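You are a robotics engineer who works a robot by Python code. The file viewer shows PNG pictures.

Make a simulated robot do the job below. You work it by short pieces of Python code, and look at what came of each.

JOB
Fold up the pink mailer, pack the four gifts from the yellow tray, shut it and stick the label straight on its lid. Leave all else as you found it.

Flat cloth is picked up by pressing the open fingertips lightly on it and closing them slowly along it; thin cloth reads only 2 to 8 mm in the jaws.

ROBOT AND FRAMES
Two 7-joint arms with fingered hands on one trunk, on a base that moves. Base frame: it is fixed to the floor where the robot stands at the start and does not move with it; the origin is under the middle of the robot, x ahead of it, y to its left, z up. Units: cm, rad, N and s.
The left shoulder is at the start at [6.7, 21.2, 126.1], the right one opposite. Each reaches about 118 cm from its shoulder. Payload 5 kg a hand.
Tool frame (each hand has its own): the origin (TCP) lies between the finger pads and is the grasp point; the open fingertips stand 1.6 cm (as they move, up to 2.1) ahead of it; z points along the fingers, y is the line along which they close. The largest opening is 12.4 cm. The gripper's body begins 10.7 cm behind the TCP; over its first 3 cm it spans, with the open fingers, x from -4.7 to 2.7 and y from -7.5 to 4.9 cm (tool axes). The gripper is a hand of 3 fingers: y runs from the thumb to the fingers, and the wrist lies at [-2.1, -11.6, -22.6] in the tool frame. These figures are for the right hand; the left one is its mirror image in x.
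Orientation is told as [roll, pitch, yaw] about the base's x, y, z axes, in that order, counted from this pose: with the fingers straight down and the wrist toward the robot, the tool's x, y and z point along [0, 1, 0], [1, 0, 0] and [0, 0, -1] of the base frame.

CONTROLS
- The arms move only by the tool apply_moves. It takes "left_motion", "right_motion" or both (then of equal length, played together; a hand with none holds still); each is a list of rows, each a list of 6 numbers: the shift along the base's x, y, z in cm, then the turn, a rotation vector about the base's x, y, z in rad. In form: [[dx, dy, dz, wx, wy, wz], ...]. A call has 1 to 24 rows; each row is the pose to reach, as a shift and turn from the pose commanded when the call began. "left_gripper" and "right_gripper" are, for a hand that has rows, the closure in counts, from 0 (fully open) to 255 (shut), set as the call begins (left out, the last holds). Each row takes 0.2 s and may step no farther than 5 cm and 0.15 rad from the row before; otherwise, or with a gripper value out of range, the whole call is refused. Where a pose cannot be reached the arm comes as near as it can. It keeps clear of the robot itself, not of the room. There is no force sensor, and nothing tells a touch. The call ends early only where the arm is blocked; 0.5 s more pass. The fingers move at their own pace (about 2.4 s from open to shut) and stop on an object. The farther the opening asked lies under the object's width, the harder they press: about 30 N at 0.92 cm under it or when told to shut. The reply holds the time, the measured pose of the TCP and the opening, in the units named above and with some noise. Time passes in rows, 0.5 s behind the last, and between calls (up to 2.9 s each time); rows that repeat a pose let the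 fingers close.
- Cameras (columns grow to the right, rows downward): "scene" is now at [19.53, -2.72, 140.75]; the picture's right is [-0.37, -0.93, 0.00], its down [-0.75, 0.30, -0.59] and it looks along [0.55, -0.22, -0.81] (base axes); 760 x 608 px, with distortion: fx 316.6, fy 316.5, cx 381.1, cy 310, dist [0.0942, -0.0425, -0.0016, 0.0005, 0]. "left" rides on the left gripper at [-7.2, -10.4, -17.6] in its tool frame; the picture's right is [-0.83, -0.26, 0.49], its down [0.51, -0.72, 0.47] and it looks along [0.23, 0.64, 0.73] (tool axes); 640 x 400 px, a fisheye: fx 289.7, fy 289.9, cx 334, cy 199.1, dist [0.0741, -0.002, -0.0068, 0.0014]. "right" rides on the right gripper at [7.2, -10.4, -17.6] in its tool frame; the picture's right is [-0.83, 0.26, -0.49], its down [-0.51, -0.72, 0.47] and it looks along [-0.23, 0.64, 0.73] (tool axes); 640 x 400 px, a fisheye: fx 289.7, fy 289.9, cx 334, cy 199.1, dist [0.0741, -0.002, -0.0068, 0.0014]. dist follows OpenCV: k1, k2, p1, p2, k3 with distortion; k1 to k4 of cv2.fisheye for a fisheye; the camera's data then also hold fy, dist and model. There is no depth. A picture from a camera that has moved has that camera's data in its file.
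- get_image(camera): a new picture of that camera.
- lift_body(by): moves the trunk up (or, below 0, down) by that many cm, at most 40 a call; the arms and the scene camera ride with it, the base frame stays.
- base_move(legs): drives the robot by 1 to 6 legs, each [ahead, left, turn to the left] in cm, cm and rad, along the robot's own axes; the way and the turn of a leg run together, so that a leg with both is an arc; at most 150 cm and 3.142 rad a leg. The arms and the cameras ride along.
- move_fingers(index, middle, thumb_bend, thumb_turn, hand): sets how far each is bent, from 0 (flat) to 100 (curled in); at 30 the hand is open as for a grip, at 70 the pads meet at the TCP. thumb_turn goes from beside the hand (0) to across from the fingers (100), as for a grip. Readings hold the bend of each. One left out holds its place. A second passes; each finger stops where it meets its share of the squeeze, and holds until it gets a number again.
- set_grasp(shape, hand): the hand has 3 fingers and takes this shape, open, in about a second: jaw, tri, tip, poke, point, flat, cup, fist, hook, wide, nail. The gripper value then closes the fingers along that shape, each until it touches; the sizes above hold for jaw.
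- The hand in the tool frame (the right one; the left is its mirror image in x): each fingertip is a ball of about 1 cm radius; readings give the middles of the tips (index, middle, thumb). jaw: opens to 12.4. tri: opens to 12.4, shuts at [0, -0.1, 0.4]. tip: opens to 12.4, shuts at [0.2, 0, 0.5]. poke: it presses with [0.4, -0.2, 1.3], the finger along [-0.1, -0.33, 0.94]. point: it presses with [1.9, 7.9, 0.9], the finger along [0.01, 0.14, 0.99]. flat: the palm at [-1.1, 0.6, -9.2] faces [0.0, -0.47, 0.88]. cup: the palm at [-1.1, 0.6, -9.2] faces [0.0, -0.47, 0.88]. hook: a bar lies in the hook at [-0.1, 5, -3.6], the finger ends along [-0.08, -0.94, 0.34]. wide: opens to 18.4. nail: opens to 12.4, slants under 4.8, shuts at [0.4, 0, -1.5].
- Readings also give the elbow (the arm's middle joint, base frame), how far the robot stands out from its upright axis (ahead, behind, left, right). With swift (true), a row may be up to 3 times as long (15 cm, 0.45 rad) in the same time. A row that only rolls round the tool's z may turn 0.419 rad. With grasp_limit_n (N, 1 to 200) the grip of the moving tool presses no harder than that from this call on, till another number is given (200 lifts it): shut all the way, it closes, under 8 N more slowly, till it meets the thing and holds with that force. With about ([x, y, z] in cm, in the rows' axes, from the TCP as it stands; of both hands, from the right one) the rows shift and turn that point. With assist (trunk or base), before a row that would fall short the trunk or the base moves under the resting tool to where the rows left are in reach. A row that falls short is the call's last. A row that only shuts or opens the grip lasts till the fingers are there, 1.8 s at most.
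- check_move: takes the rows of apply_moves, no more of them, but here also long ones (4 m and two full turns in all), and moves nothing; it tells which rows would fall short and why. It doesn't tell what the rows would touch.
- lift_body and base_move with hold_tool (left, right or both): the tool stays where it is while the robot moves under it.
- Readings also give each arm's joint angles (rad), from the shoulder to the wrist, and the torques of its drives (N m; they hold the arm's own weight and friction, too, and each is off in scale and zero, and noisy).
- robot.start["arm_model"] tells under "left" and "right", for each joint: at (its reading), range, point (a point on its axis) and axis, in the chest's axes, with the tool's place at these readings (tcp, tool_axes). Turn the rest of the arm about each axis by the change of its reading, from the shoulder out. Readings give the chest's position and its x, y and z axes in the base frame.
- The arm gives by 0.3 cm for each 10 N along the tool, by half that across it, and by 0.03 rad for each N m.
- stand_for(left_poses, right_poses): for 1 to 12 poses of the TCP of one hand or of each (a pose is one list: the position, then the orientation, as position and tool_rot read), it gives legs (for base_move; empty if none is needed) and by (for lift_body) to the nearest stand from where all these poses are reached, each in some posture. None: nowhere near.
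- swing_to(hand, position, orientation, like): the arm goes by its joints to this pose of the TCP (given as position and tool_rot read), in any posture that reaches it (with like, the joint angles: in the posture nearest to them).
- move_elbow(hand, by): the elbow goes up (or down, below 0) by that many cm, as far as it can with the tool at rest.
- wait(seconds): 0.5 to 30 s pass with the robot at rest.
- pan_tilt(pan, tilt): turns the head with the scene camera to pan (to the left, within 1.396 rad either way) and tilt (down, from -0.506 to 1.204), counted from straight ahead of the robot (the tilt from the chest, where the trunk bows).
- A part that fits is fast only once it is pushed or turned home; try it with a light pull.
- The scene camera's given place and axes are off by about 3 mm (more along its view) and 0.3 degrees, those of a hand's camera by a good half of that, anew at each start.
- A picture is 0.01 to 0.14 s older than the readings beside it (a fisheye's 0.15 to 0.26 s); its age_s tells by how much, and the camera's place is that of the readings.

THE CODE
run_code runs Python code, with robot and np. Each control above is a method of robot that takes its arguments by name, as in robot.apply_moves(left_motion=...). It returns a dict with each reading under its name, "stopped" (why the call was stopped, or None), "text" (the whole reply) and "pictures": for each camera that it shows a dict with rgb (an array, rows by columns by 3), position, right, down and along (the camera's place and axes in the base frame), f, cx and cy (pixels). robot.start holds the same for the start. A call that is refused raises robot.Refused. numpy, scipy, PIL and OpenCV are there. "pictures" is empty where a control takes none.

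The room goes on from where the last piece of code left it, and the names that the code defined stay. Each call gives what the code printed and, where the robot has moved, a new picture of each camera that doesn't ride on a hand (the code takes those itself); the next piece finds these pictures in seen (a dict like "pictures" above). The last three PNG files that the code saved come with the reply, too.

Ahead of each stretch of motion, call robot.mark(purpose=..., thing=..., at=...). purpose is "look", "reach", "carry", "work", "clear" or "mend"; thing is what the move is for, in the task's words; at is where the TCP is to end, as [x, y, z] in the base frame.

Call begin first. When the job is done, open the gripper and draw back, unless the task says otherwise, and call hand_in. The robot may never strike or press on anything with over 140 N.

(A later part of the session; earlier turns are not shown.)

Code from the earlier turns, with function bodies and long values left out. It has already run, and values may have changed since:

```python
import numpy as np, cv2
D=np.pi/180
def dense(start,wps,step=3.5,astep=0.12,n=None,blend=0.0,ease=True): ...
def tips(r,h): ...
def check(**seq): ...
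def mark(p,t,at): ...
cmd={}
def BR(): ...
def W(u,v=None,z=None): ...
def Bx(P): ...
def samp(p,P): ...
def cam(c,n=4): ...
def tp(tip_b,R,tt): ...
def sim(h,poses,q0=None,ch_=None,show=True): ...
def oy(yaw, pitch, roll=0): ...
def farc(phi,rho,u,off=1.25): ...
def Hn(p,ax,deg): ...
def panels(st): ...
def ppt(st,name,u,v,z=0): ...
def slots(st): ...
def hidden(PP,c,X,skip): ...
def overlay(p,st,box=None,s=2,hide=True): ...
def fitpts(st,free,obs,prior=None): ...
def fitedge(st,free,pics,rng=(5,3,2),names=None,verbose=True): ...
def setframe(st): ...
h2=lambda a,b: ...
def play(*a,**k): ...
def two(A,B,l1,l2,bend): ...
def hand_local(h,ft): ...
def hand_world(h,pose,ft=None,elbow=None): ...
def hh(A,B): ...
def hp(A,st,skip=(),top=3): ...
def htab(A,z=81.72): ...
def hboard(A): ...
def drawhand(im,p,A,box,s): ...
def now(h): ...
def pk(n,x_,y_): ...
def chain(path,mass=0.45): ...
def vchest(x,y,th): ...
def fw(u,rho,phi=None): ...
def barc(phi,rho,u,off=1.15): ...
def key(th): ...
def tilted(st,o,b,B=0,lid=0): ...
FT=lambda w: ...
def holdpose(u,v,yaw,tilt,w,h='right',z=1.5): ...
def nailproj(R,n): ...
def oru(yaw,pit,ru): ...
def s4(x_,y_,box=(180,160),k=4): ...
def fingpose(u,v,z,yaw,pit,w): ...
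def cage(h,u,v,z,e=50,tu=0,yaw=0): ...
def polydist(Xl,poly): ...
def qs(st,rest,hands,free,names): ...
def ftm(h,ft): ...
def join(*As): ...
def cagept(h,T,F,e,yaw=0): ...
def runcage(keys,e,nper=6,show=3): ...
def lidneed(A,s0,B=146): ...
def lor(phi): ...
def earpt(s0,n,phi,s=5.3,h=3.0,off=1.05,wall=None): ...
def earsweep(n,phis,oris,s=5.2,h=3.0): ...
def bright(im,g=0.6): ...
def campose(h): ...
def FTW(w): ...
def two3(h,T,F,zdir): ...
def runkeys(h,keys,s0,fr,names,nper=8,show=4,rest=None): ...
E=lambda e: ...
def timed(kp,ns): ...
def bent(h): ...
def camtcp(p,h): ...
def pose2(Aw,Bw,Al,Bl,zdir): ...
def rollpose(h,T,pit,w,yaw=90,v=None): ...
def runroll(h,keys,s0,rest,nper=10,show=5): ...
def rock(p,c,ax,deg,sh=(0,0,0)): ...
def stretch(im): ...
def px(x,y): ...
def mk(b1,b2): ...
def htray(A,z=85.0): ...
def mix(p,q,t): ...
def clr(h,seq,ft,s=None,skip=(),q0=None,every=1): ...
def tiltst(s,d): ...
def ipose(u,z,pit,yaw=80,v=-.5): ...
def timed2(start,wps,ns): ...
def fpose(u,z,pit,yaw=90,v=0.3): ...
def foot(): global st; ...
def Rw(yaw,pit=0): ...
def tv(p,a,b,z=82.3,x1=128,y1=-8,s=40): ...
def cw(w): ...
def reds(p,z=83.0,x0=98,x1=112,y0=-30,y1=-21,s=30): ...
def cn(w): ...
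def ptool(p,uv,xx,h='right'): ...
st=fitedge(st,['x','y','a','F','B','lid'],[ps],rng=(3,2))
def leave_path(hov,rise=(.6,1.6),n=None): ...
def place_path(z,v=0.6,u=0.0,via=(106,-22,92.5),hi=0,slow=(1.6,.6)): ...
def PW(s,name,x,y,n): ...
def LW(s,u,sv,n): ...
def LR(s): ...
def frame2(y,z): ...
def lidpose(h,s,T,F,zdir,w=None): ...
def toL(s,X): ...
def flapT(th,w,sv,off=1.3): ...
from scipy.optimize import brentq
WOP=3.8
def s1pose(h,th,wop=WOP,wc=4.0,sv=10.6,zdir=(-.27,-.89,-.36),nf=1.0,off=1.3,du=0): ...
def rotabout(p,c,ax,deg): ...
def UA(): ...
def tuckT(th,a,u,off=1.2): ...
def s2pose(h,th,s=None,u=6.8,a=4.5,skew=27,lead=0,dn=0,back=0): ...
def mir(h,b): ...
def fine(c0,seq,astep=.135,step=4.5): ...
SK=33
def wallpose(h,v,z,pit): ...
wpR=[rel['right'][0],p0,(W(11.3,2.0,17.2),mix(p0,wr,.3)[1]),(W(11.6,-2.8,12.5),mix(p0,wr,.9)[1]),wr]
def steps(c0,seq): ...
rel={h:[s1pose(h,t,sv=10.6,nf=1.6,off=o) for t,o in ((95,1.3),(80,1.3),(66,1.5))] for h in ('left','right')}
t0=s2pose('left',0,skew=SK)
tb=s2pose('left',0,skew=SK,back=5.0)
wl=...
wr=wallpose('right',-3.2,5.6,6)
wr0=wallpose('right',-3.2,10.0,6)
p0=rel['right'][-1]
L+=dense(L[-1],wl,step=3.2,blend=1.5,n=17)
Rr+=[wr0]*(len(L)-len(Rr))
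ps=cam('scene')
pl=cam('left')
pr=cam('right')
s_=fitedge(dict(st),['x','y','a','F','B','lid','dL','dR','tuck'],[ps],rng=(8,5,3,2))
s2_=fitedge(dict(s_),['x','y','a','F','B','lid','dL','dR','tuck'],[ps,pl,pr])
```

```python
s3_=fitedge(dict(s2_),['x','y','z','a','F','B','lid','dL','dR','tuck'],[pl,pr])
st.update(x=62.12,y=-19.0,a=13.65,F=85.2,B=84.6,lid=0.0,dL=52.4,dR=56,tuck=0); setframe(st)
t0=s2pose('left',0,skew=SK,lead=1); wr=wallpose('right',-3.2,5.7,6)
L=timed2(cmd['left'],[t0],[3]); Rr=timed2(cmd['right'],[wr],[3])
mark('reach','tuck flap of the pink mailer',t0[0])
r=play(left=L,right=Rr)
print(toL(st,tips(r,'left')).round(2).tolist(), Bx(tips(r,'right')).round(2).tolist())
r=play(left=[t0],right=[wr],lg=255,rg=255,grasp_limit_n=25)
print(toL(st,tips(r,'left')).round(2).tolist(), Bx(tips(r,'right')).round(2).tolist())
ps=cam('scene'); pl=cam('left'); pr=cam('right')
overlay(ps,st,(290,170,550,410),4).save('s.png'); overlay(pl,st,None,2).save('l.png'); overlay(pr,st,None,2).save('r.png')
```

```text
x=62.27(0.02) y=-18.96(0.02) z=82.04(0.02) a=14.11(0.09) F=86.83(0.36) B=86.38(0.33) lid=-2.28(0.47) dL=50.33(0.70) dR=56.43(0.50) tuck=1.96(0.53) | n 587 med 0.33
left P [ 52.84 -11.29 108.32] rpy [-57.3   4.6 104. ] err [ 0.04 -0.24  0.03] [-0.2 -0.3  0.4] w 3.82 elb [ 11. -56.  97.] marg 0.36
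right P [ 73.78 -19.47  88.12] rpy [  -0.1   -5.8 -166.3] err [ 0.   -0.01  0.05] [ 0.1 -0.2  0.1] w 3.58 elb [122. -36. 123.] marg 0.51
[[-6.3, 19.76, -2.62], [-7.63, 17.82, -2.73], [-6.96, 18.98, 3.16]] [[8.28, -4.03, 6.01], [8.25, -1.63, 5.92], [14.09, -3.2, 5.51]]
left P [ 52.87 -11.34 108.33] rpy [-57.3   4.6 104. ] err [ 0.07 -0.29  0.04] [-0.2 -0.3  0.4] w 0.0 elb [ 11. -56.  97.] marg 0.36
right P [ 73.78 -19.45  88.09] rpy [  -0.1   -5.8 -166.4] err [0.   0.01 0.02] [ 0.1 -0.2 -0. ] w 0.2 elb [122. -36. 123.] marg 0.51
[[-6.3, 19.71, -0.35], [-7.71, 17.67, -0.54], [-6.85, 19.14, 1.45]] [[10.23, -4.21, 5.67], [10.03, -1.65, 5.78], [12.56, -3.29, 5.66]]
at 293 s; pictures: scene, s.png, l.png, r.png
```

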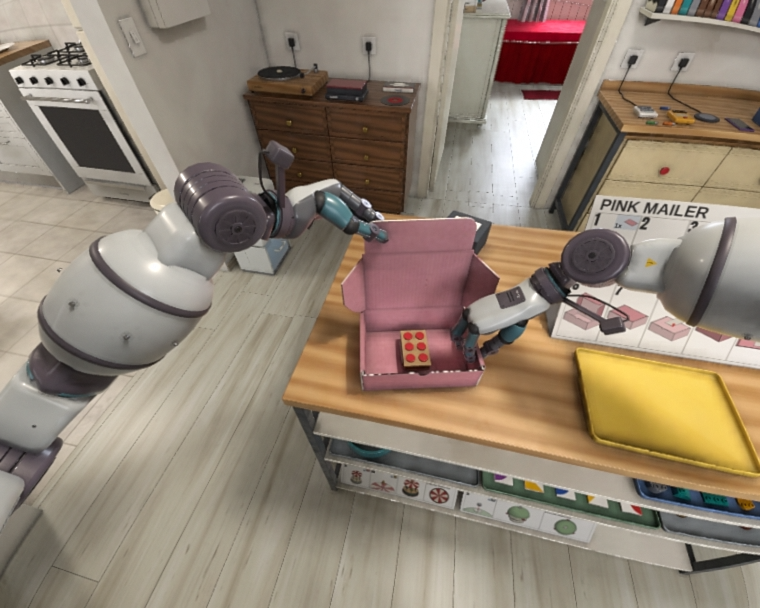

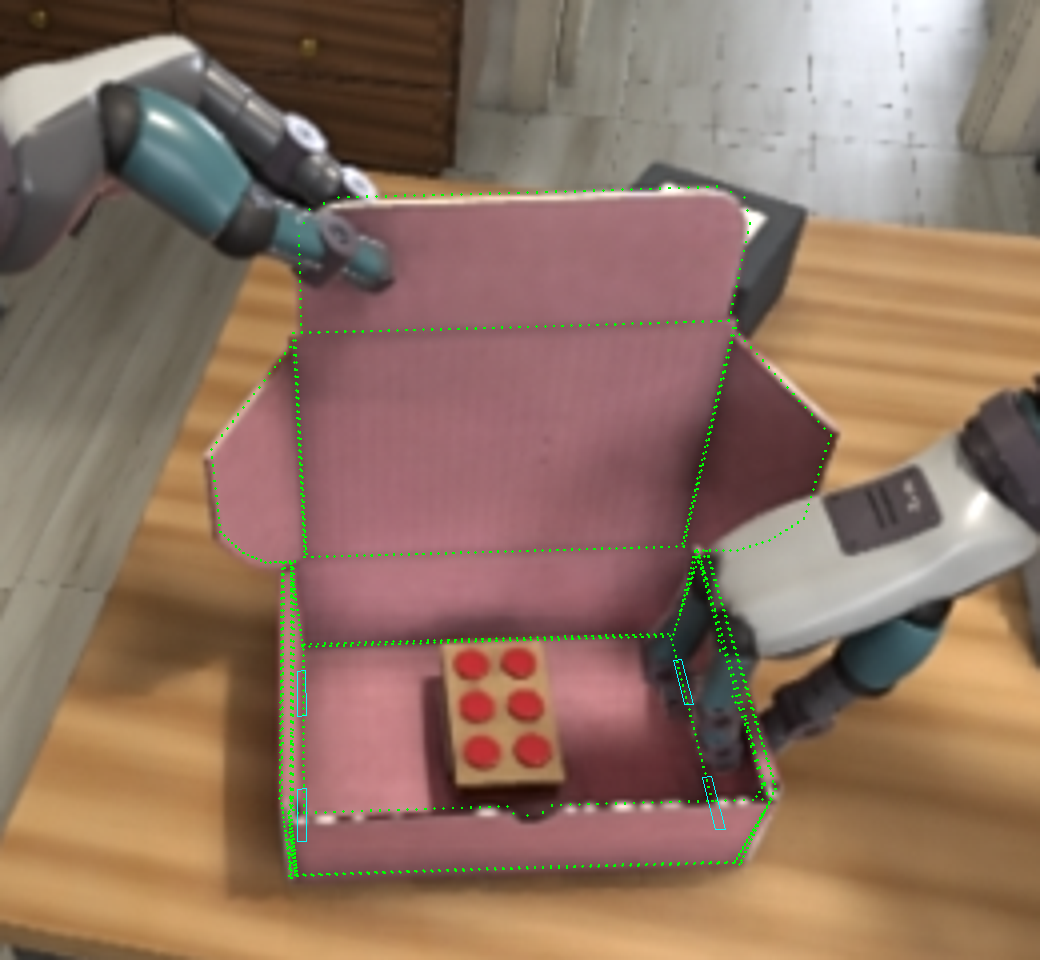

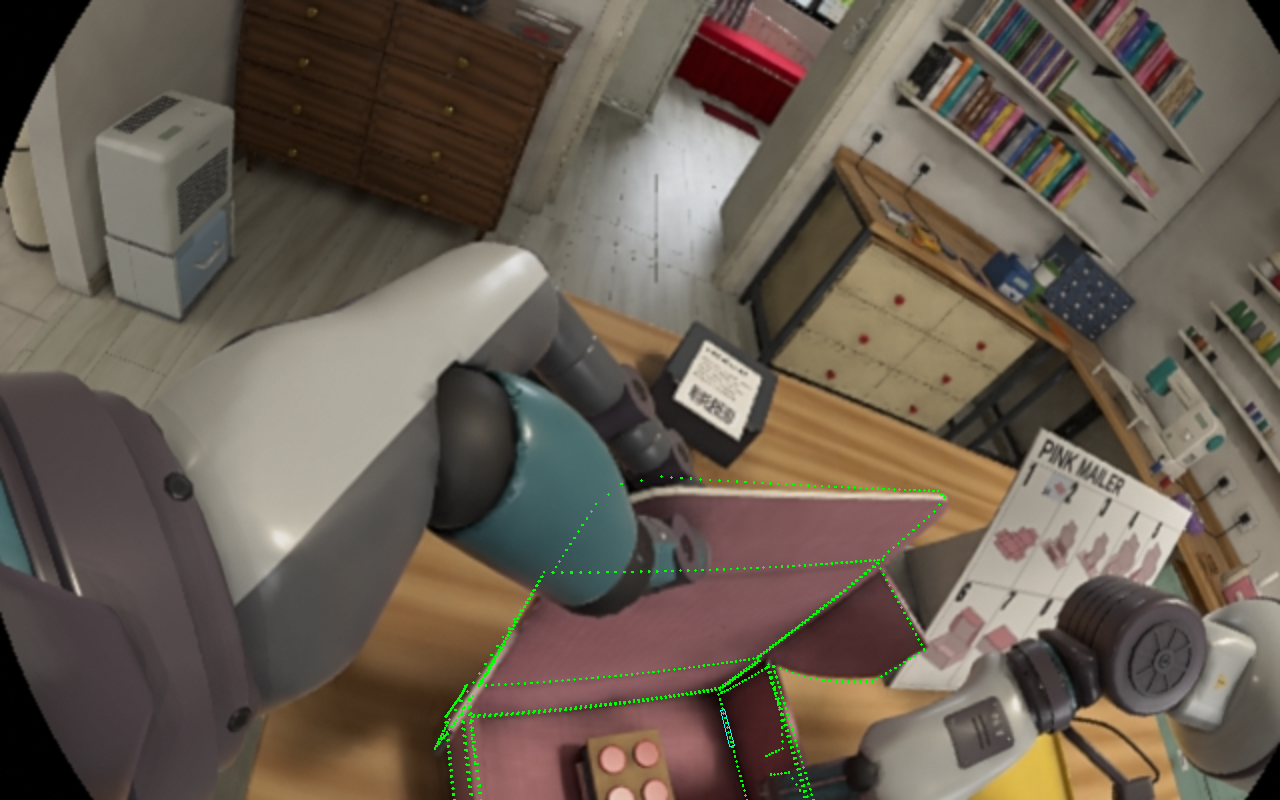

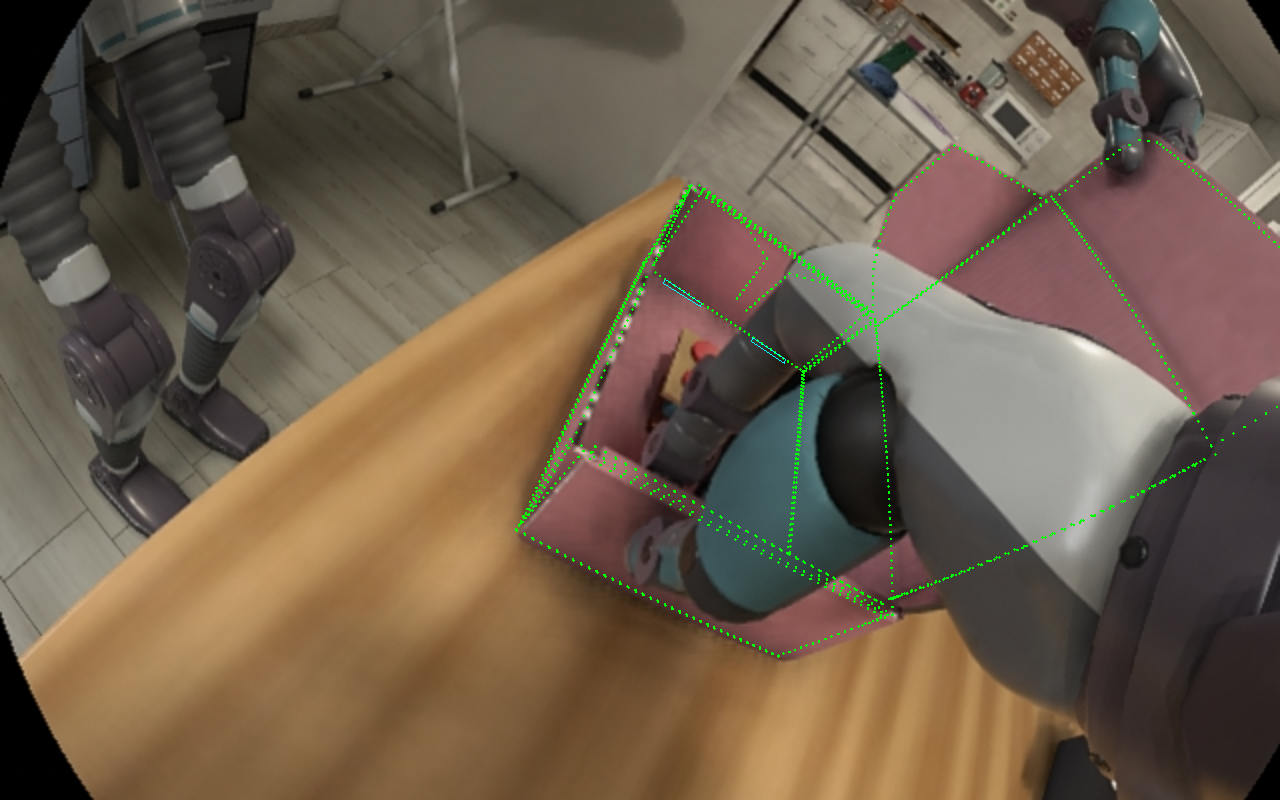

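```python
mark('work','tuck flap of the pink mailer',s2pose('left',100,skew=SK)[0])
L=[s2pose('left',t,skew=SK,lead=l) for t,l in ((3,5),(8,8),(15,9),(22,10),(30,10),(38,10),(46,9))]
print(steps(cmd['left'],L))
r=play(left=L)
print(toL(st,tips(r,'left')).round(2).tolist(), r['left_fingertips'])
ps=cam('scene'); pl=cam('left'); pr=cam('right')
s_=fitedge(dict(st,tuck=50),['x','y','a','B','lid','tuck'],[ps,pr],rng=(8,5,3,2))
overlay(ps,s_,(290,170,550,410),4).save('s.png'); overlay(pl,s_,None,2).save('l.png'); overlay(pr,s_,None,2).save('r.png')
```

```text
[0.66 0.14]
left P [ 53.69 -14.78 107.55] rpy [-57.5 -49.7 103.9] err [ 0.05 -0.27  0.41] [ 0.1 -0.3 -0.1] w 0.0 elb [ 15. -68.  89.] marg 0.26
[[-6.12, 19.21, 3.76], [-7.74, 17.6, 2.22], [-6.72, 17.44, 4.33]] [[-1.15, 0.77, 0.54], [1.56, 0.34, 0.36], [-0.36, -1.0, 0.33]]
x=62.16(0.02) y=-18.83(0.01) a=13.10(0.08) B=84.32(0.29) lid=6.63(0.44) tuck=33.78(0.40) | n 830 med 0.36
at 295 s; pictures: scene, s.png, l.png, r.png
```

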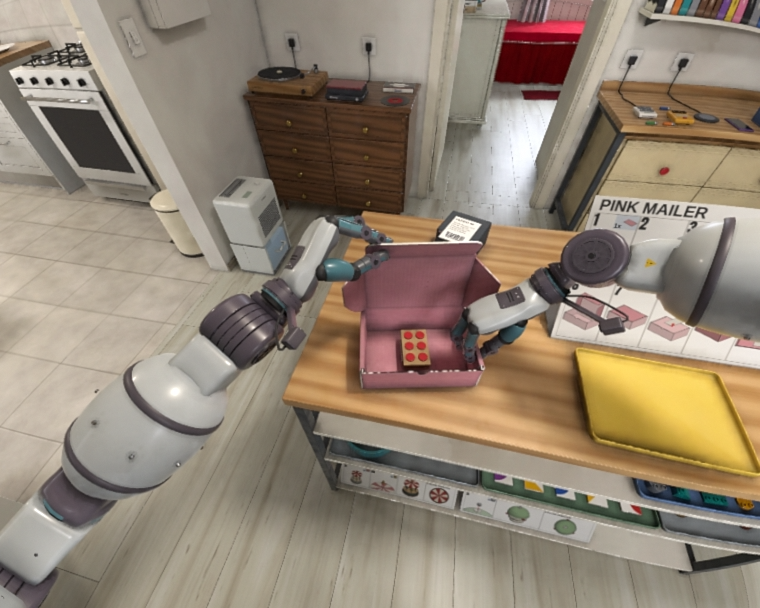

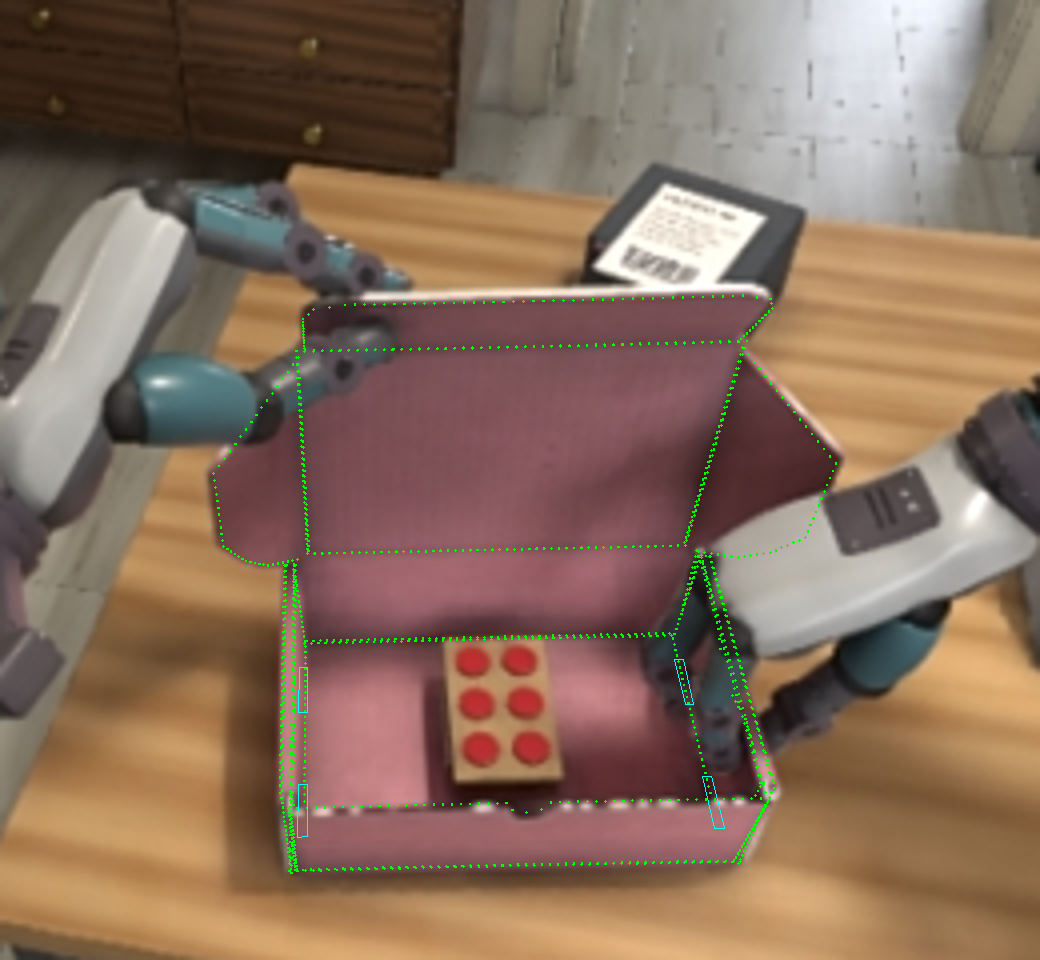

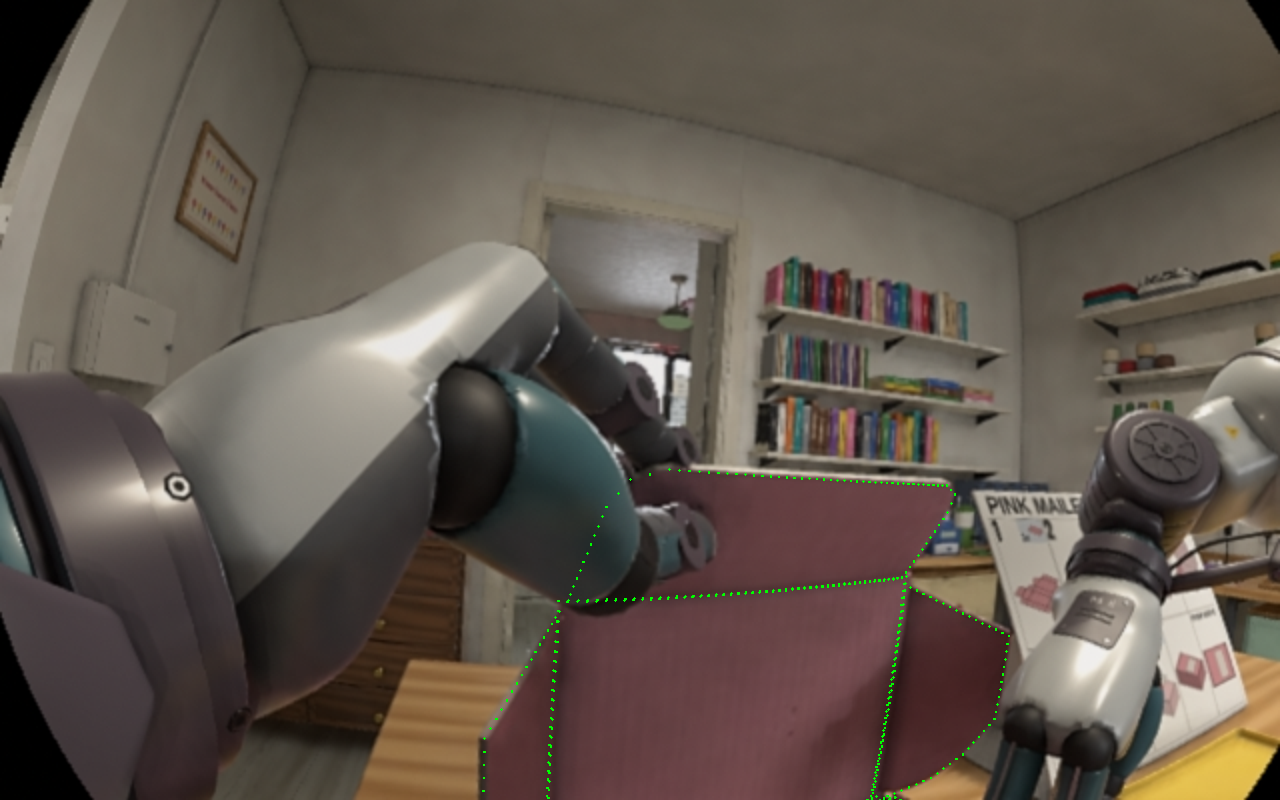

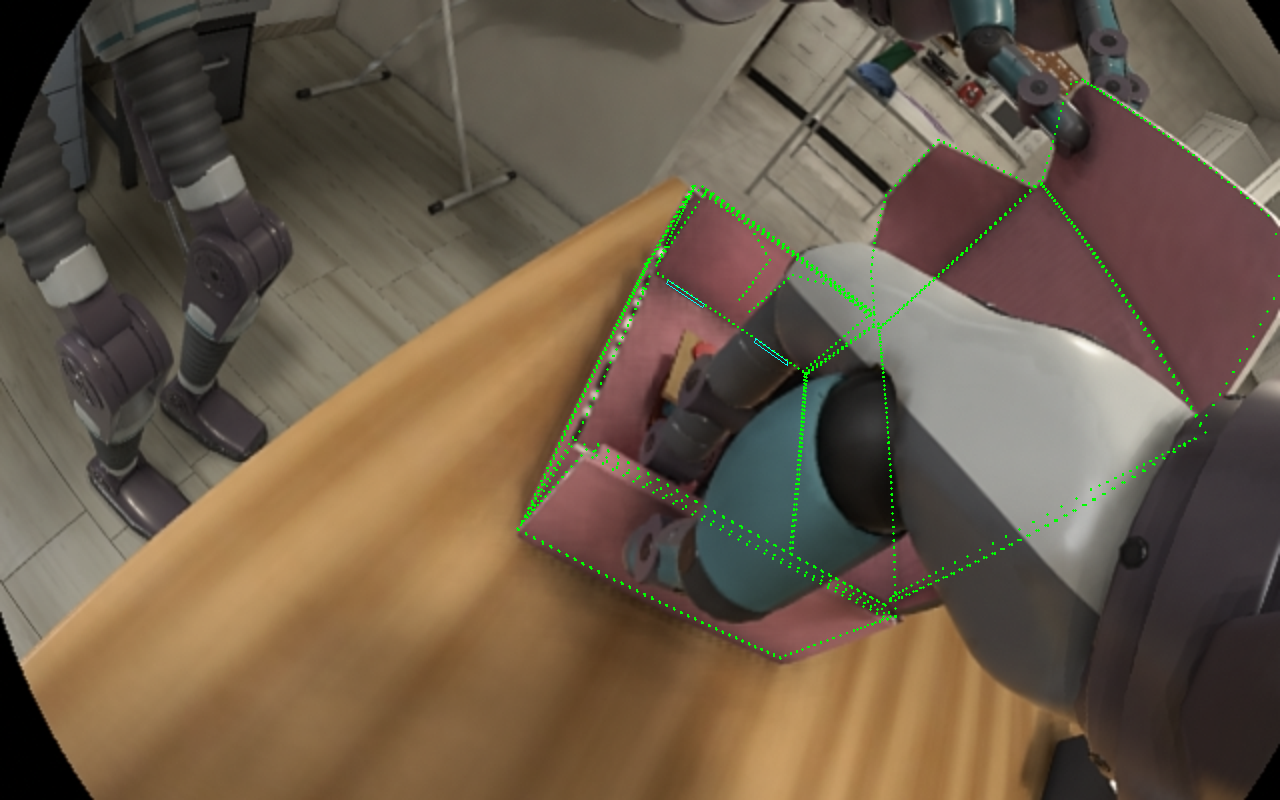

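```python
L=[s2pose('left',t,skew=SK,lead=l,a=4.45) for t,l in ((55,7),(64,5),(73,3),(82,1),(91,-1),(99,-2),(106,-3))]
print(steps(cmd['left'],L))
clr('left',L,ftm('left',FTW(.2)),[dict(st,tuck=t) for t in (55,64,73,82,91,99,106)],skip=('tuck',))
c=check(left=L)
if 'every row is in reach' in c['text']:
    r=play(left=L)
    print(toL(st,tips(r,'left')).round(2).tolist(), r['left_fingertips'])
    ps=cam('scene'); pl=cam('left'); pr=cam('right')
    s_=fitedge(dict(st,tuck=100,lid=3),['x','y','a','B','lid','tuck'],[ps,pr],rng=(8,5,3,2))
    overlay(ps,s_,(290,170,550,410),4).save('s.png'); overlay(pl,s_,None,2).save('l.png'); overlay(pr,s_,None,2).save('r.png')
```

```text
[0.73 0.12]
0 [-7.2  5.9 24.7] ik 0.0 m 0.3 3 [(2.4, 'middle', 'lid'), (3.3, 'thumb', 'lid')] tab (14.2, 'arm') tray (45.0, 'thumb') brd (40.8, 'index')
1 [-7.2  5.5 24.1] ik 0.0 m 0.34 3 [(2.3, 'middle', 'lid'), (3.2, 'thumb', 'dL')] tab (12.7, 'arm') tray (44.7, 'thumb') brd (40.7, 'thumb')
2 [-7.2  5.1 23.4] ik 0.0 m 0.38 3 [(2.3, 'middle', 'lid'), (2.6, 'thumb', 'dL')] tab (10.4, 'wrist') tray (44.3, 'thumb') brd (40.6, 'thumb')
3 [-7.2  4.9 22.7] ik 0.0 m 0.43 3 [(2.1, 'thumb', 'dL'), (2.2, 'middle', 'lid')] tab (8.1, 'wrist') tray (44.0, 'thumb') brd (40.5, 'thumb')
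4 [-7.2  4.8 22. ] ik 0.0 m 0.49 3 [(1.7, 'thumb', 'dL'), (2.2, 'middle', 'lid')] tab (5.9, 'wrist') tray (43.7, 'thumb') brd (40.3, 'thumb')
5 [-7.2  4.8 21.4] ik 0.0 m 0.55 3 [(1.3, 'thumb', 'dL'), (2.1, 'middle', 'lid')] tab (3.9, 'wrist') tray (43.5, 'thumb') brd (40.2, 'thumb')
6 [-7.2  4.9 20.8] ik 0.0 m 0.61 3 [(0.9, 'thumb', 'dL'), (2.1, 'middle', 'lid')] tab (2.3, 'wrist') tray (43.4, 'thumb') brd (40.0, 'thumb')
every row is in reach
left fingertips at the last pose, as now bent (base frame): [[55.2, -16.6, 103.5], [53.0, -14.9, 103.4], [54.5, -16.1, 101.8]]
left P [ 54.12 -16.35 103.03] rpy [124.8 -81.8 -77.9] err [ 0.12 -0.38  0.32] [ 0.6 -0.1  0.3] w 0.0 elb [ 23. -71.  83.] marg 0.6
[[-6.16, 14.01, 5.46], [-7.52, 14.74, 3.54], [-6.77, 12.63, 4.48]] [[-0.95, 0.6, 0.56], [1.5, 0.86, 0.54], [-0.08, -0.97, 0.39]]
x=62.14(0.02) y=-18.76(0.01) a=13.60(0.08) B=83.96(0.31) lid=4.32(0.48) tuck=101.67(0.39) | n 761 med 0.39
at 297 s; pictures: scene, s.png, l.png, r.png
```

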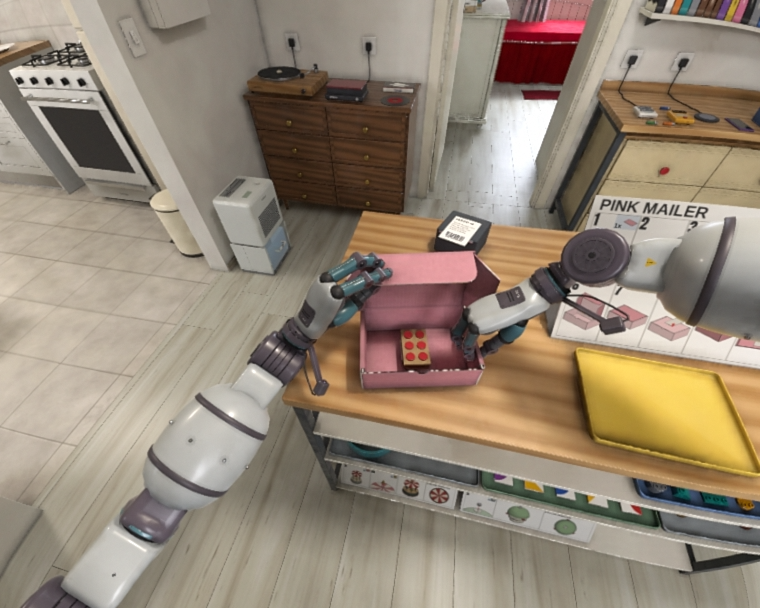

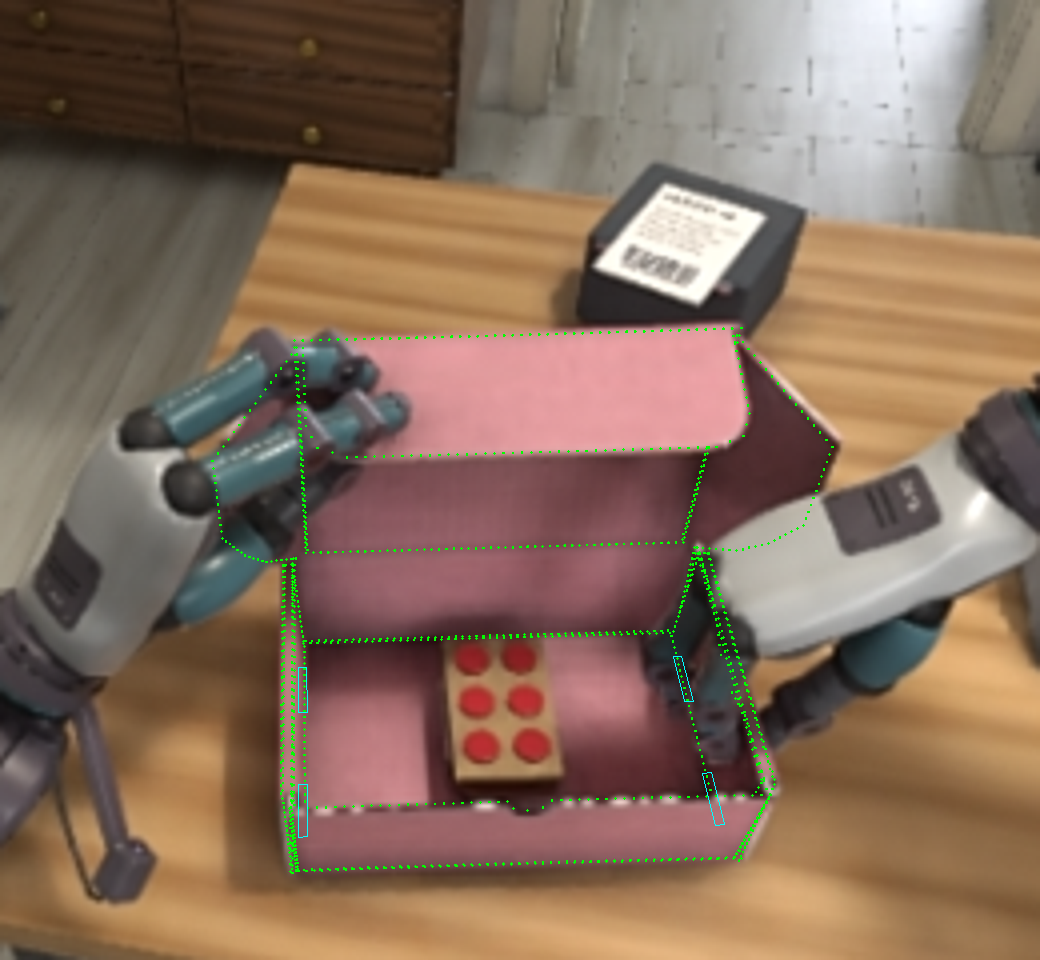

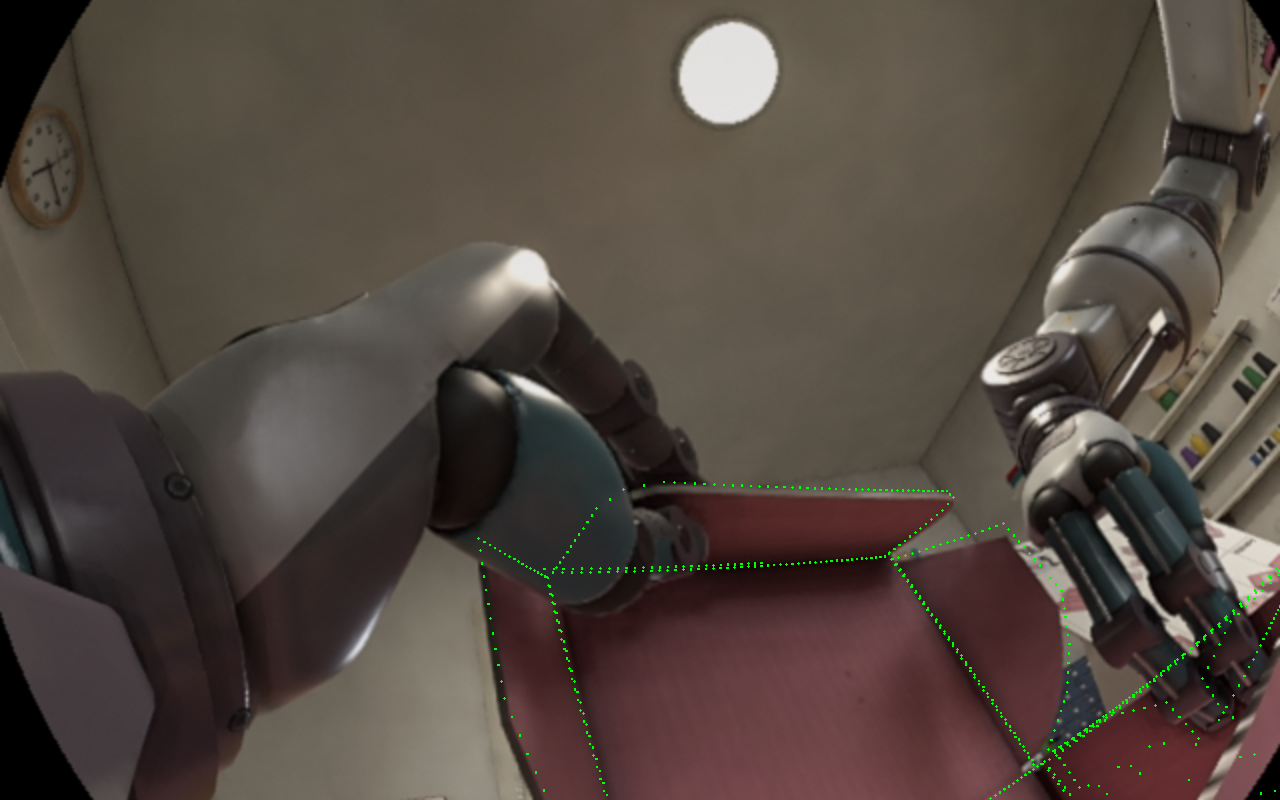

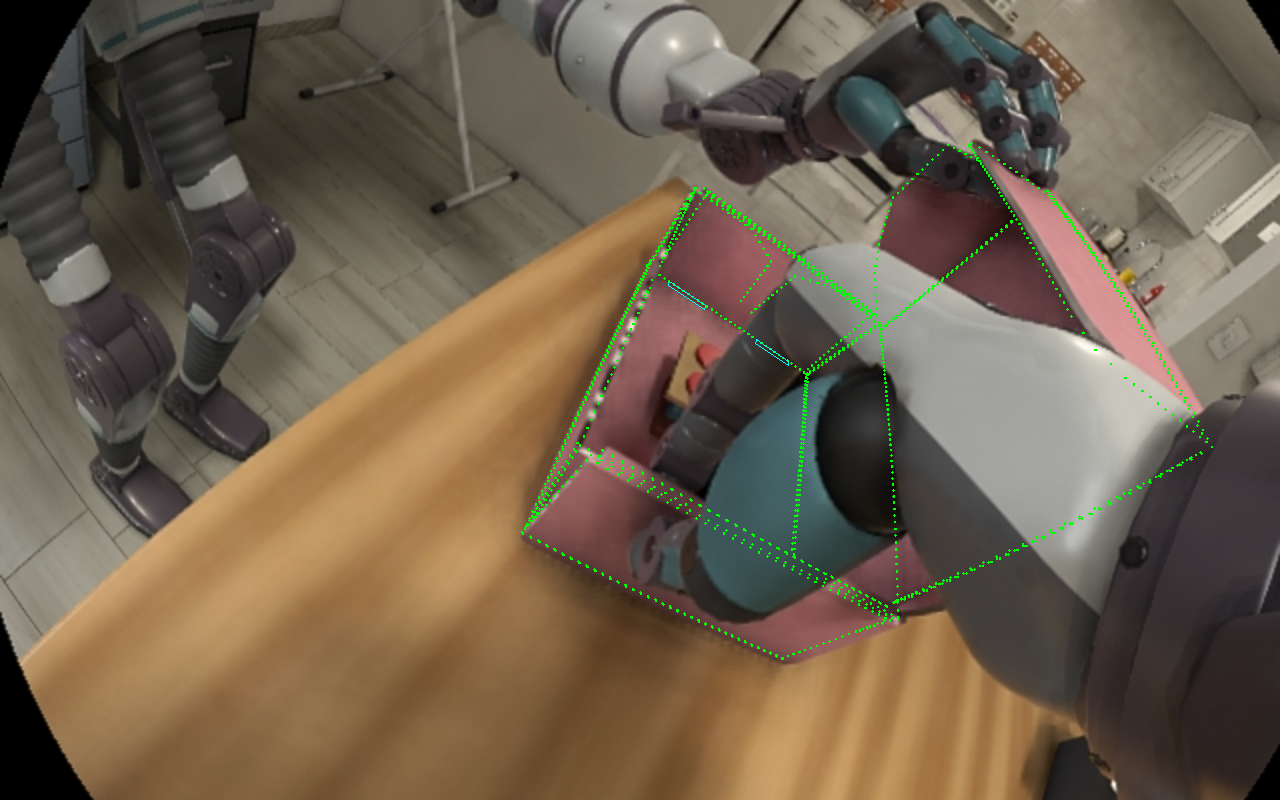

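```python
st.update(x=62.14,y=-18.82,a=13.5,B=84.3,lid=4.3,tuck=101.7); setframe(st)
A=now('right')
for l in (15,20,24,28): print(l,hp(A,dict(st,lid=l,tuck=75),skip=('oR','iR','brR','eFR','eBR','base','floor'),top=3))
src='''
def s3pose(h,s,thf,tht,wop,wc=2.2,sv=11.3,a=3.6,zw=(-.3,0.05,-.95),offf=1.25,offt=1.15):
    """thumb on the dust flap at angle thf, the nearer finger on the tuck at angle tht; zw: finger direction in box axes"""
    T=flapT(thf,wc,sv,offf); d=np.hypot(wop+2.05,.37); t=tht*D
    nrm=np.array([0,np.sin(t),-np.cos(t)]); al=np.array([0,np.cos(t),np.sin(t)]); C=np.array([0,14.54,0])
    zl=mir(h,LR(s).T@BR()@mir(h,zw))
    def mk(o):
        F=C+al*a+nrm*o; F[0]=T[0]-np.sqrt(max(d*d-((F-T)[1:]**2).sum(),.01)); return lidpose(h,s,T,F,zl,wop)[0]
    def g(o):
        p=mk(o); X=toL(s,p[0]+ftm(h,FTW(wop))[:2]@p[1].T); return ((X-C)@nrm).min()-offt
    return mk(brentq(g,0,4))
'''
open('lib8.py','a').write(src); exec(src)
WP=6.0
def show3(h,p,s,w):
    X=toL(s,p[0]+ftm(h,FTW(w))@p[1].T); A=hand_world(h,p,ftm(h,FTW(w))); t=s['tuck']*D
    print({k:round(s[k]) for k in ('lid','tuck','dR')},X.round(1).tolist(),'a',((X[:2]-[0,14.54,0])@[0,np.cos(t),np.sin(t)]).round(1),hp(A,s,top=4),'wr',Bx(A[1][A[0]=='wrist'][0]).round(0))
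for lid,tf,tt in ((10,54,54),(10,70,60),(10,85,75),(10,100,97),(30,100,97),(50,100,97),(66,100,97),(72,100,95),(77,97,92)):
    s=dict(st,lid=lid,tuck=tt,dL=tf,dR=tf); p=s3pose('right',s,tf,tt,WP); show3('right',p,s,WP)
```

```text
15 [(0.1, 'palm', 'dR'), (2.2, 'thumb', 'dR'), (2.4, 'palm', 'tuck')]
20 [(-0.2, 'palm', 'dR'), (1.4, 'thumb', 'dR'), (1.6, 'palm', 'tuck')]
24 [(-0.5, 'palm', 'dR'), (0.8, 'thumb', 'dR'), (0.9, 'palm', 'tuck')]
28 [(-0.6, 'palm', 'dR'), (0.2, 'thumb', 'dR'), (0.4, 'palm', 'tuck')]
{'lid': 10, 'tuck': 54, 'dR': 54} [[8.9, 18.1, 3.0], [8.5, 18.3, 0.6], [12.8, 11.3, 1.0]] a [4.5 2.7] [(-0.0, 'index', 'tuck'), (-0.0, 'thumb', 'dR'), (1.4, 'thumb', 'lid'), (1.5, 'middle', 'tuck')] wr [36. 11. 24.]
{'lid': 10, 'tuck': 60, 'dR': 70} [[8.0, 17.8, 3.4], [7.7, 18.0, 1.0], [12.4, 11.3, 1.6]] a [4.6 2.6] [(-0.0, 'index', 'tuck'), (0.0, 'thumb', 'dR'), (1.3, 'middle', 'tuck'), (1.4, 'thumb', 'lid')] wr [35. 10. 26.]
{'lid': 10, 'tuck': 75, 'dR': 85} [[6.5, 16.9, 4.3], [6.0, 17.0, 1.9], [11.9, 11.3, 2.1]] a [4.7 2.5] [(0.0, 'index', 'tuck'), (0.0, 'thumb', 'dR'), (0.8, 'middle', 'tuck'), (1.4, 'thumb', 'lid')] wr [33. 10. 30.]
{'lid': 10, 'tuck': 97, 'dR': 100} [[4.7, 15.3, 4.9], [4.2, 15.4, 2.6], [11.3, 11.3, 2.4]] a [4.8 2.4] [(0.1, 'middle', 'tuck'), (0.1, 'thumb', 'dR'), (0.2, 'index', 'tuck'), (1.4, 'thumb', 'lid')] wr [29.  9. 35.]
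{'lid': 30, 'tuck': 97, 'dR': 100} [[5.1, 15.9, 4.8], [4.2, 15.4, 2.7], [11.3, 11.3, 2.4]] a [4.6 2.6] [(0.1, 'middle', 'tuck'), (0.1, 'thumb', 'dR'), (0.8, 'index', 'tuck'), (1.4, 'thumb', 'lid')] wr [27.  7. 34.]
{'lid': 50, 'tuck': 97, 'dR': 100} [[5.5, 16.4, 4.7], [4.2, 15.3, 2.9], [11.3, 11.3, 2.4]] a [4.4 2.8] [(0.1, 'middle', 'tuck'), (0.1, 'thumb', 'dR'), (1.1, 'thumb', 'lid'), (1.3, 'index', 'tuck')] wr [24.  4. 33.]
{'lid': 66, 'tuck': 97, 'dR': 100} [[5.6, 16.7, 4.5], [4.2, 15.3, 3.1], [11.3, 11.3, 2.4]] a [4.2 3. ] [(0.1, 'middle', 'tuck'), (0.1, 'thumb', 'dR'), (0.9, 'thumb', 'lid'), (1.6, 'index', 'tuck')] wr [22.  1. 32.]
{'lid': 72, 'tuck': 95, 'dR': 100} [[5.8, 16.8, 4.4], [4.3, 15.4, 3.1], [11.3, 11.3, 2.4]] a [4.1 3.1] [(0.1, 'middle', 'tuck'), (0.1, 'thumb', 'dR'), (0.9, 'thumb', 'brR'), (0.9, 'thumb', 'iR')] wr [21.  1. 32.]
{'lid': 77, 'tuck': 92, 'dR': 97} [[6.1, 17.0, 4.2], [4.5, 15.6, 3.1], [11.5, 11.3, 2.3]] a [4.1 3.1] [(-0.1, 'thumb', 'brR'), (-0.1, 'thumb', 'oR'), (-0.0, 'thumb', 'iR'), (0.1, 'middle', 'tuck')] wr [20. -0. 31.]
at 297 s; pictures: none, as the robot has not moved
```

```python
WP=6.6
s0=dict(st,lid=1.5,tuck=54,dL=53,dR=55)
def back(p,d): return (p[0]-p[1][:,2]*d,p[1])
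pre3={h:s3pose(h,s0,53,52,WP,wc=2.6,sv=11.0,a=4.0,offf=2.3,offt=1.9,zw=(-.3,.15,-.95)) for h in ('left','right')}
show3('right',pre3['right'],s0,WP)
cL=cmd['left']; p=pre3['left']
wl=[(cL[0]+[0,0,1.2]-cL[1][:,2]*1.5,mix(cL,p,.1)[1]),(LW(s0,-14.0,16.0,9.0),mix(cL,p,.5)[1]),(LW(s0,-16.8,16.8,4.6),mix(cL,p,.9)[1]),p]
L=dense(cL,wl,step=3,blend=2,n=15); L=[cL]+L
cR=cmd['right']; p=pre3['right']
wr_=[(W(11.4,-3.2,11),mix(cR,p,.05)[1]),(W(14.5,-2,21.5),mix(cR,p,.7)[1]),(W(Bx(p[0])+[2.2,-1,1.2]),p[1]),p]
Rr=[cR,cR]+dense(cR,wr_,step=3,blend=3,n=14)
print(steps(cL,L),steps(cR,Rr))
qL=clr('left',L,ftm('left',FTW(WP)),s0); qR=clr('right',Rr,ftm('right',FTW(WP)),s0)
for h,q in (('left',qL),('right',qR)):
    seq=[s3pose(h,dict(st,lid=l),tf,tt,WP,a=a,zw=(-.3,.15+l*.002,-.95)) for l,tf,tt,a in ((2,54,54,4.2),(2,75,65,4.2),(2,100,97,4.2),(20,100,97,4),(40,100,97,3.8),(60,100,97,3.6),(75,100,95,3.4))]
    o=sim(h,dense(pre3[h],seq,step=2),q0=q); print(o[::3,8:].round(2))
check(left=L,right=Rr);
```

```text
{'lid': 2, 'tuck': 54, 'dR': 55} [[11.0, 19.0, 2.6], [11.5, 19.4, 0.3], [13.9, 11.0, 0.7]] a [4.7 3.1] [(1.1, 'index', 'tuck'), (1.1, 'thumb', 'dR'), (2.3, 'thumb', 'lid'), (2.9, 'middle', 'tuck')] wr [38.  5. 18.]
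[1.51 0.06] [3.01 0.12]
0 [-7.3  4.7 20.8] ik 0.0 m 0.61 3 [(-0.7, 'middle', 'tuck'), (-0.0, 'index', 'tuck')] tab (2.3, 'wrist') tray (42.4, 'thumb') brd (39.4, 'thumb')
1 [-7.5  4.5 21. ] ik 0.0 m 0.6 3 [(-0.6, 'middle', 'tuck'), (-0.1, 'index', 'tuck')] tab (2.7, 'wrist') tray (42.6, 'thumb') brd (39.7, 'thumb')
2 [-8.2  4.1 21.5] ik 0.0 m 0.58 3 [(-0.5, 'middle', 'tuck'), (-0.1, 'index', 'tuck')] tab (3.8, 'wrist') tray (43.4, 'thumb') brd (40.6, 'thumb')
3 [-9.3  3.3 22.1] ik 0.0 m 0.55 3 [(-0.3, 'middle', 'tuck'), (0.6, 'index', 'tuck')] tab (5.5, 'wrist') tray (44.5, 'thumb') brd (42.0, 'thumb')
4 [-10.5   2.5  22.6] ik 0.0 m 0.52 3 [(0.7, 'middle', 'tuck'), (0.9, 'thumb', 'dL')] tab (7.2, 'wrist') tray (45.7, 'thumb') brd (43.5, 'thumb')
5 [-11.7   1.7  23. ] ik 0.0 m 0.5 3 [(1.0, 'thumb', 'dL'), (1.9, 'middle', 'tuck')] tab (9.0, 'wrist') tray (46.9, 'thumb') brd (44.9, 'thumb')
6 [-12.9   1.1  23.4] ik 0.0 m 0.49 3 [(1.3, 'thumb', 'dL'), (3.2, 'middle', 'tuck')] tab (10.7, 'wrist') tray (48.0, 'thumb') brd (46.4, 'thumb')
7 [-14.    1.1  23.7] ik 0.0 m 0.49 3 [(1.1, 'thumb', 'dL'), (3.9, 'middle', 'tuck')] tab (12.1, 'cam') tray (49.2, 'thumb') brd (47.6, 'thumb')
8 [-14.9   1.7  23.9] ik 0.0 m 0.51 3 [(0.8, 'thumb', 'dL'), (4.4, 'middle', 'tuck')] tab (13.4, 'cam') tray (50.4, 'thumb') brd (48.6, 'thumb')
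9 [-15.7   2.9  24.1] ik 0.0 m 0.55 3 [(0.9, 'thumb', 'dL'), (4.5, 'index', 'tuck')] tab (14.7, 'cam') tray (51.6, 'thumb') brd (49.3, 'index')
10 [-16.1   4.1  24.1] ik 0.0 m 0.59 3 [(1.5, 'thumb', 'dL'), (4.4, 'index', 'tuck')] tab (16.1, 'cam') tray (52.4, 'thumb') brd (49.4, 'index')
11 [-15.9   5.2  23.9] ik 0.0 m 0.62 3 [(1.7, 'thumb', 'dL'), (3.8, 'index', 'tuck')] tab (16.5, 'cam') tray (52.4, 'thumb') brd (48.8, 'index')
12 [-15.    6.1  23.4] ik 0.0 m 0.65 3 [(1.6, 'thumb', 'dL'), (2.8, 'index', 'tuck')] tab (16.2, 'cam') tray (51.7, 'thumb') brd (47.7, 'index')
13 [-13.9   7.   22.9] ik 0.0 m 0.68 3 [(1.3, 'thumb', 'dL'), (1.7, 'index', 'tuck')] tab (15.7, 'cam') tray (50.8, 'thumb') brd (46.4, 'index')
14 [-13.2   7.6  22.6] ik 0.0 m 0.7 3 [(1.1, 'thumb', 'dL'), (1.2, 'index', 'tuck')] tab (15.3, 'cam') tray (50.2, 'thumb') brd (45.5, 'index')
15 [-12.9   7.8  22.5] ik 0.0 m 0.7 3 [(1.0, 'thumb', 'dL'), (1.1, 'index', 'tuck')] tab (15.2, 'cam') tray (50.0, 'thumb') brd (45.2, 'index')
0 [11.2 -3.3  6.1] ik 0.0 m 0.51 3 [(2.3, 'palm', 'dR'), (2.7, 'index', 'F')] tab (4.4, 'thumb') tray (15.4, 'thumb') brd (13.9, 'wrist')
1 [11.2 -3.3  6.1] ik 0.0 m 0.51 3 [(2.3, 'palm', 'dR'), (2.7, 'index', 'F')] tab (4.4, 'thumb') tray (15.4, 'thumb') brd (13.9, 'wrist')
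2 [11.2 -3.3  6.9] ik 0.0 m 0.51 3 [(2.4, 'palm', 'dR'), (2.7, 'index', 'F')] tab (5.1, 'thumb') tray (15.6, 'thumb') brd (14.1, 'wrist')
3 [11.3 -3.3  9. ] ik 0.0 m 0.5 3 [(2.8, 'thumb', 'brR'), (2.8, 'thumb', 'oR')] tab (7.1, 'thumb') tray (16.1, 'thumb') brd (14.7, 'wrist')
4 [11.6 -3.1 11.4] ik 0.0 m 0.49 3 [(3.8, 'thumb', 'brR'), (3.8, 'thumb', 'oR')] tab (9.2, 'thumb') tray (16.8, 'thumb') brd (15.1, 'wrist')
5 [12.1 -2.9 13.2] ik 0.0 m 0.5 3 [(4.5, 'palm', 'tuck'), (4.8, 'palm', 'dR')] tab (10.5, 'thumb') tray (17.0, 'thumb') brd (14.6, 'wrist')
6 [12.5 -2.8 14.9] ik 0.0 m 0.52 3 [(5.3, 'middle', 'tuck'), (5.4, 'palm', 'tuck')] tab (11.7, 'thumb') tray (17.2, 'thumb') brd (14.2, 'wrist')
7 [13.  -2.6 16.5] ik 0.0 m 0.54 3 [(5.0, 'middle', 'tuck'), (5.2, 'thumb', 'dR')] tab (12.9, 'thumb') tray (17.5, 'thumb') brd (13.7, 'wrist')
8 [13.5 -2.4 18.1] ik 0.0 m 0.56 3 [(4.9, 'middle', 'tuck'), (5.1, 'thumb', 'dR')] tab (14.2, 'thumb') tray (18.0, 'thumb') brd (13.1, 'wrist')
9 [14.  -2.2 19.8] ik 0.0 m 0.58 3 [(4.6, 'middle', 'tuck'), (5.0, 'thumb', 'dR')] tab (15.5, 'thumb') tray (18.6, 'wrist') brd (12.4, 'wrist')
10 [14.4 -1.3 21.2] ik 0.0 m 0.62 3 [(3.7, 'middle', 'tuck'), (4.2, 'thumb', 'dR')] tab (16.6, 'thumb') tray (17.0, 'wrist') brd (11.0, 'wrist')
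11 [14.7  0.8 22.2] ik 0.0 m 0.69 3 [(2.4, 'middle', 'tuck'), (2.4, 'thumb', 'dR')] tab (17.3, 'thumb') tray (15.1, 'wrist') brd (8.4, 'wrist')
12 [14.9  3.7 22.9] ik 0.0 m 0.78 3 [(1.0, 'thumb', 'dR'), (2.4, 'index', 'tuck')] tab (16.1, 'wrist') tray (13.1, 'wrist') brd (5.0, 'wrist')
13 [14.5  6.2 23.2] ik 0.0 m 0.86 3 [(1.5, 'thumb', 'dR'), (2.1, 'index', 'tuck')] tab (13.4, 'wrist') tray (10.9, 'wrist') brd (1.9, 'wrist')
14 [13.5  7.5 22.8] ik 0.0 m 0.87 5 [(1.4, 'thumb', 'dR'), (1.5, 'index', 'tuck')] tab (12.9, 'wrist') tray (10.8, 'wrist') brd (0.8, 'wrist')
15 [12.9  7.8 22.5] ik 0.0 m 0.88 5 [(1.1, 'index', 'tuck'), (1.1, 'thumb', 'dR')] tab (12.6, 'wrist') tray (10.5, 'wrist') brd (0.5, 'wrist')
left maxerr 0.0 min margins [1.23 1.25 0.99 0.35 1.47 1.23 1.1 ] elbow end [  4. -52. 117.] min z 99.0
[[  7.12 -63.12  98.65   0.98   0.85  -0.73   1.81  -0.21   0.75   1.2 ]
 [  4.46 -58.82 105.53   1.24   0.91  -0.96   1.84  -0.42   0.73   1.43]
 [  3.42 -54.   113.66   1.57   0.92  -1.25   1.89  -0.75   0.72   1.76]
 [  3.33 -52.55 116.99   1.7    0.92  -1.38   1.99  -0.95   0.76   1.87]
 [  3.14 -52.85 117.11   1.71   0.93  -1.45   2.08  -1.09   0.78   1.84]
 [  3.67 -51.89 117.16   1.73   0.91  -1.55   2.15  -1.32   0.78   1.88]]
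right maxerr 0.0 min margins [0.98 1.41 0.71 0.41 1.89 0.89 1.58] elbow end [123. -37. 124.] min z 115.0
[[122.57 -38.36 114.67   1.5    1.12  -1.43   1.62   0.32   1.12   0.89]
 [122.13 -36.71 118.11   1.67   1.11  -1.52   1.66   0.04   1.05   1.08]
 [121.37 -35.02 122.61   1.89   1.1   -1.64   1.76  -0.32   0.96   1.34]
 [121.83 -35.38 124.73   1.98   1.11  -1.72   1.88  -0.54   0.95   1.41]
 [122.92 -36.65 124.62   1.98   1.15  -1.76   2.    -0.69   0.94   1.34]
 [123.07 -36.84 124.38   1.98   1.15  -1.84   2.09  -0.91   0.87   1.34]]
every row is in reach
left fingertips at the last pose, as now bent (base frame): [[48.8, -15.1, 104.8], [47.8, -12.9, 105.3], [47.7, -14.4, 103.4]]
right fingertips at the last pose, as now bent (base frame): [[72.1, -8.9, 105.3], [72.0, -6.9, 105.6], [72.9, -8.0, 103.1]]
at 297 s; pictures: scene
```

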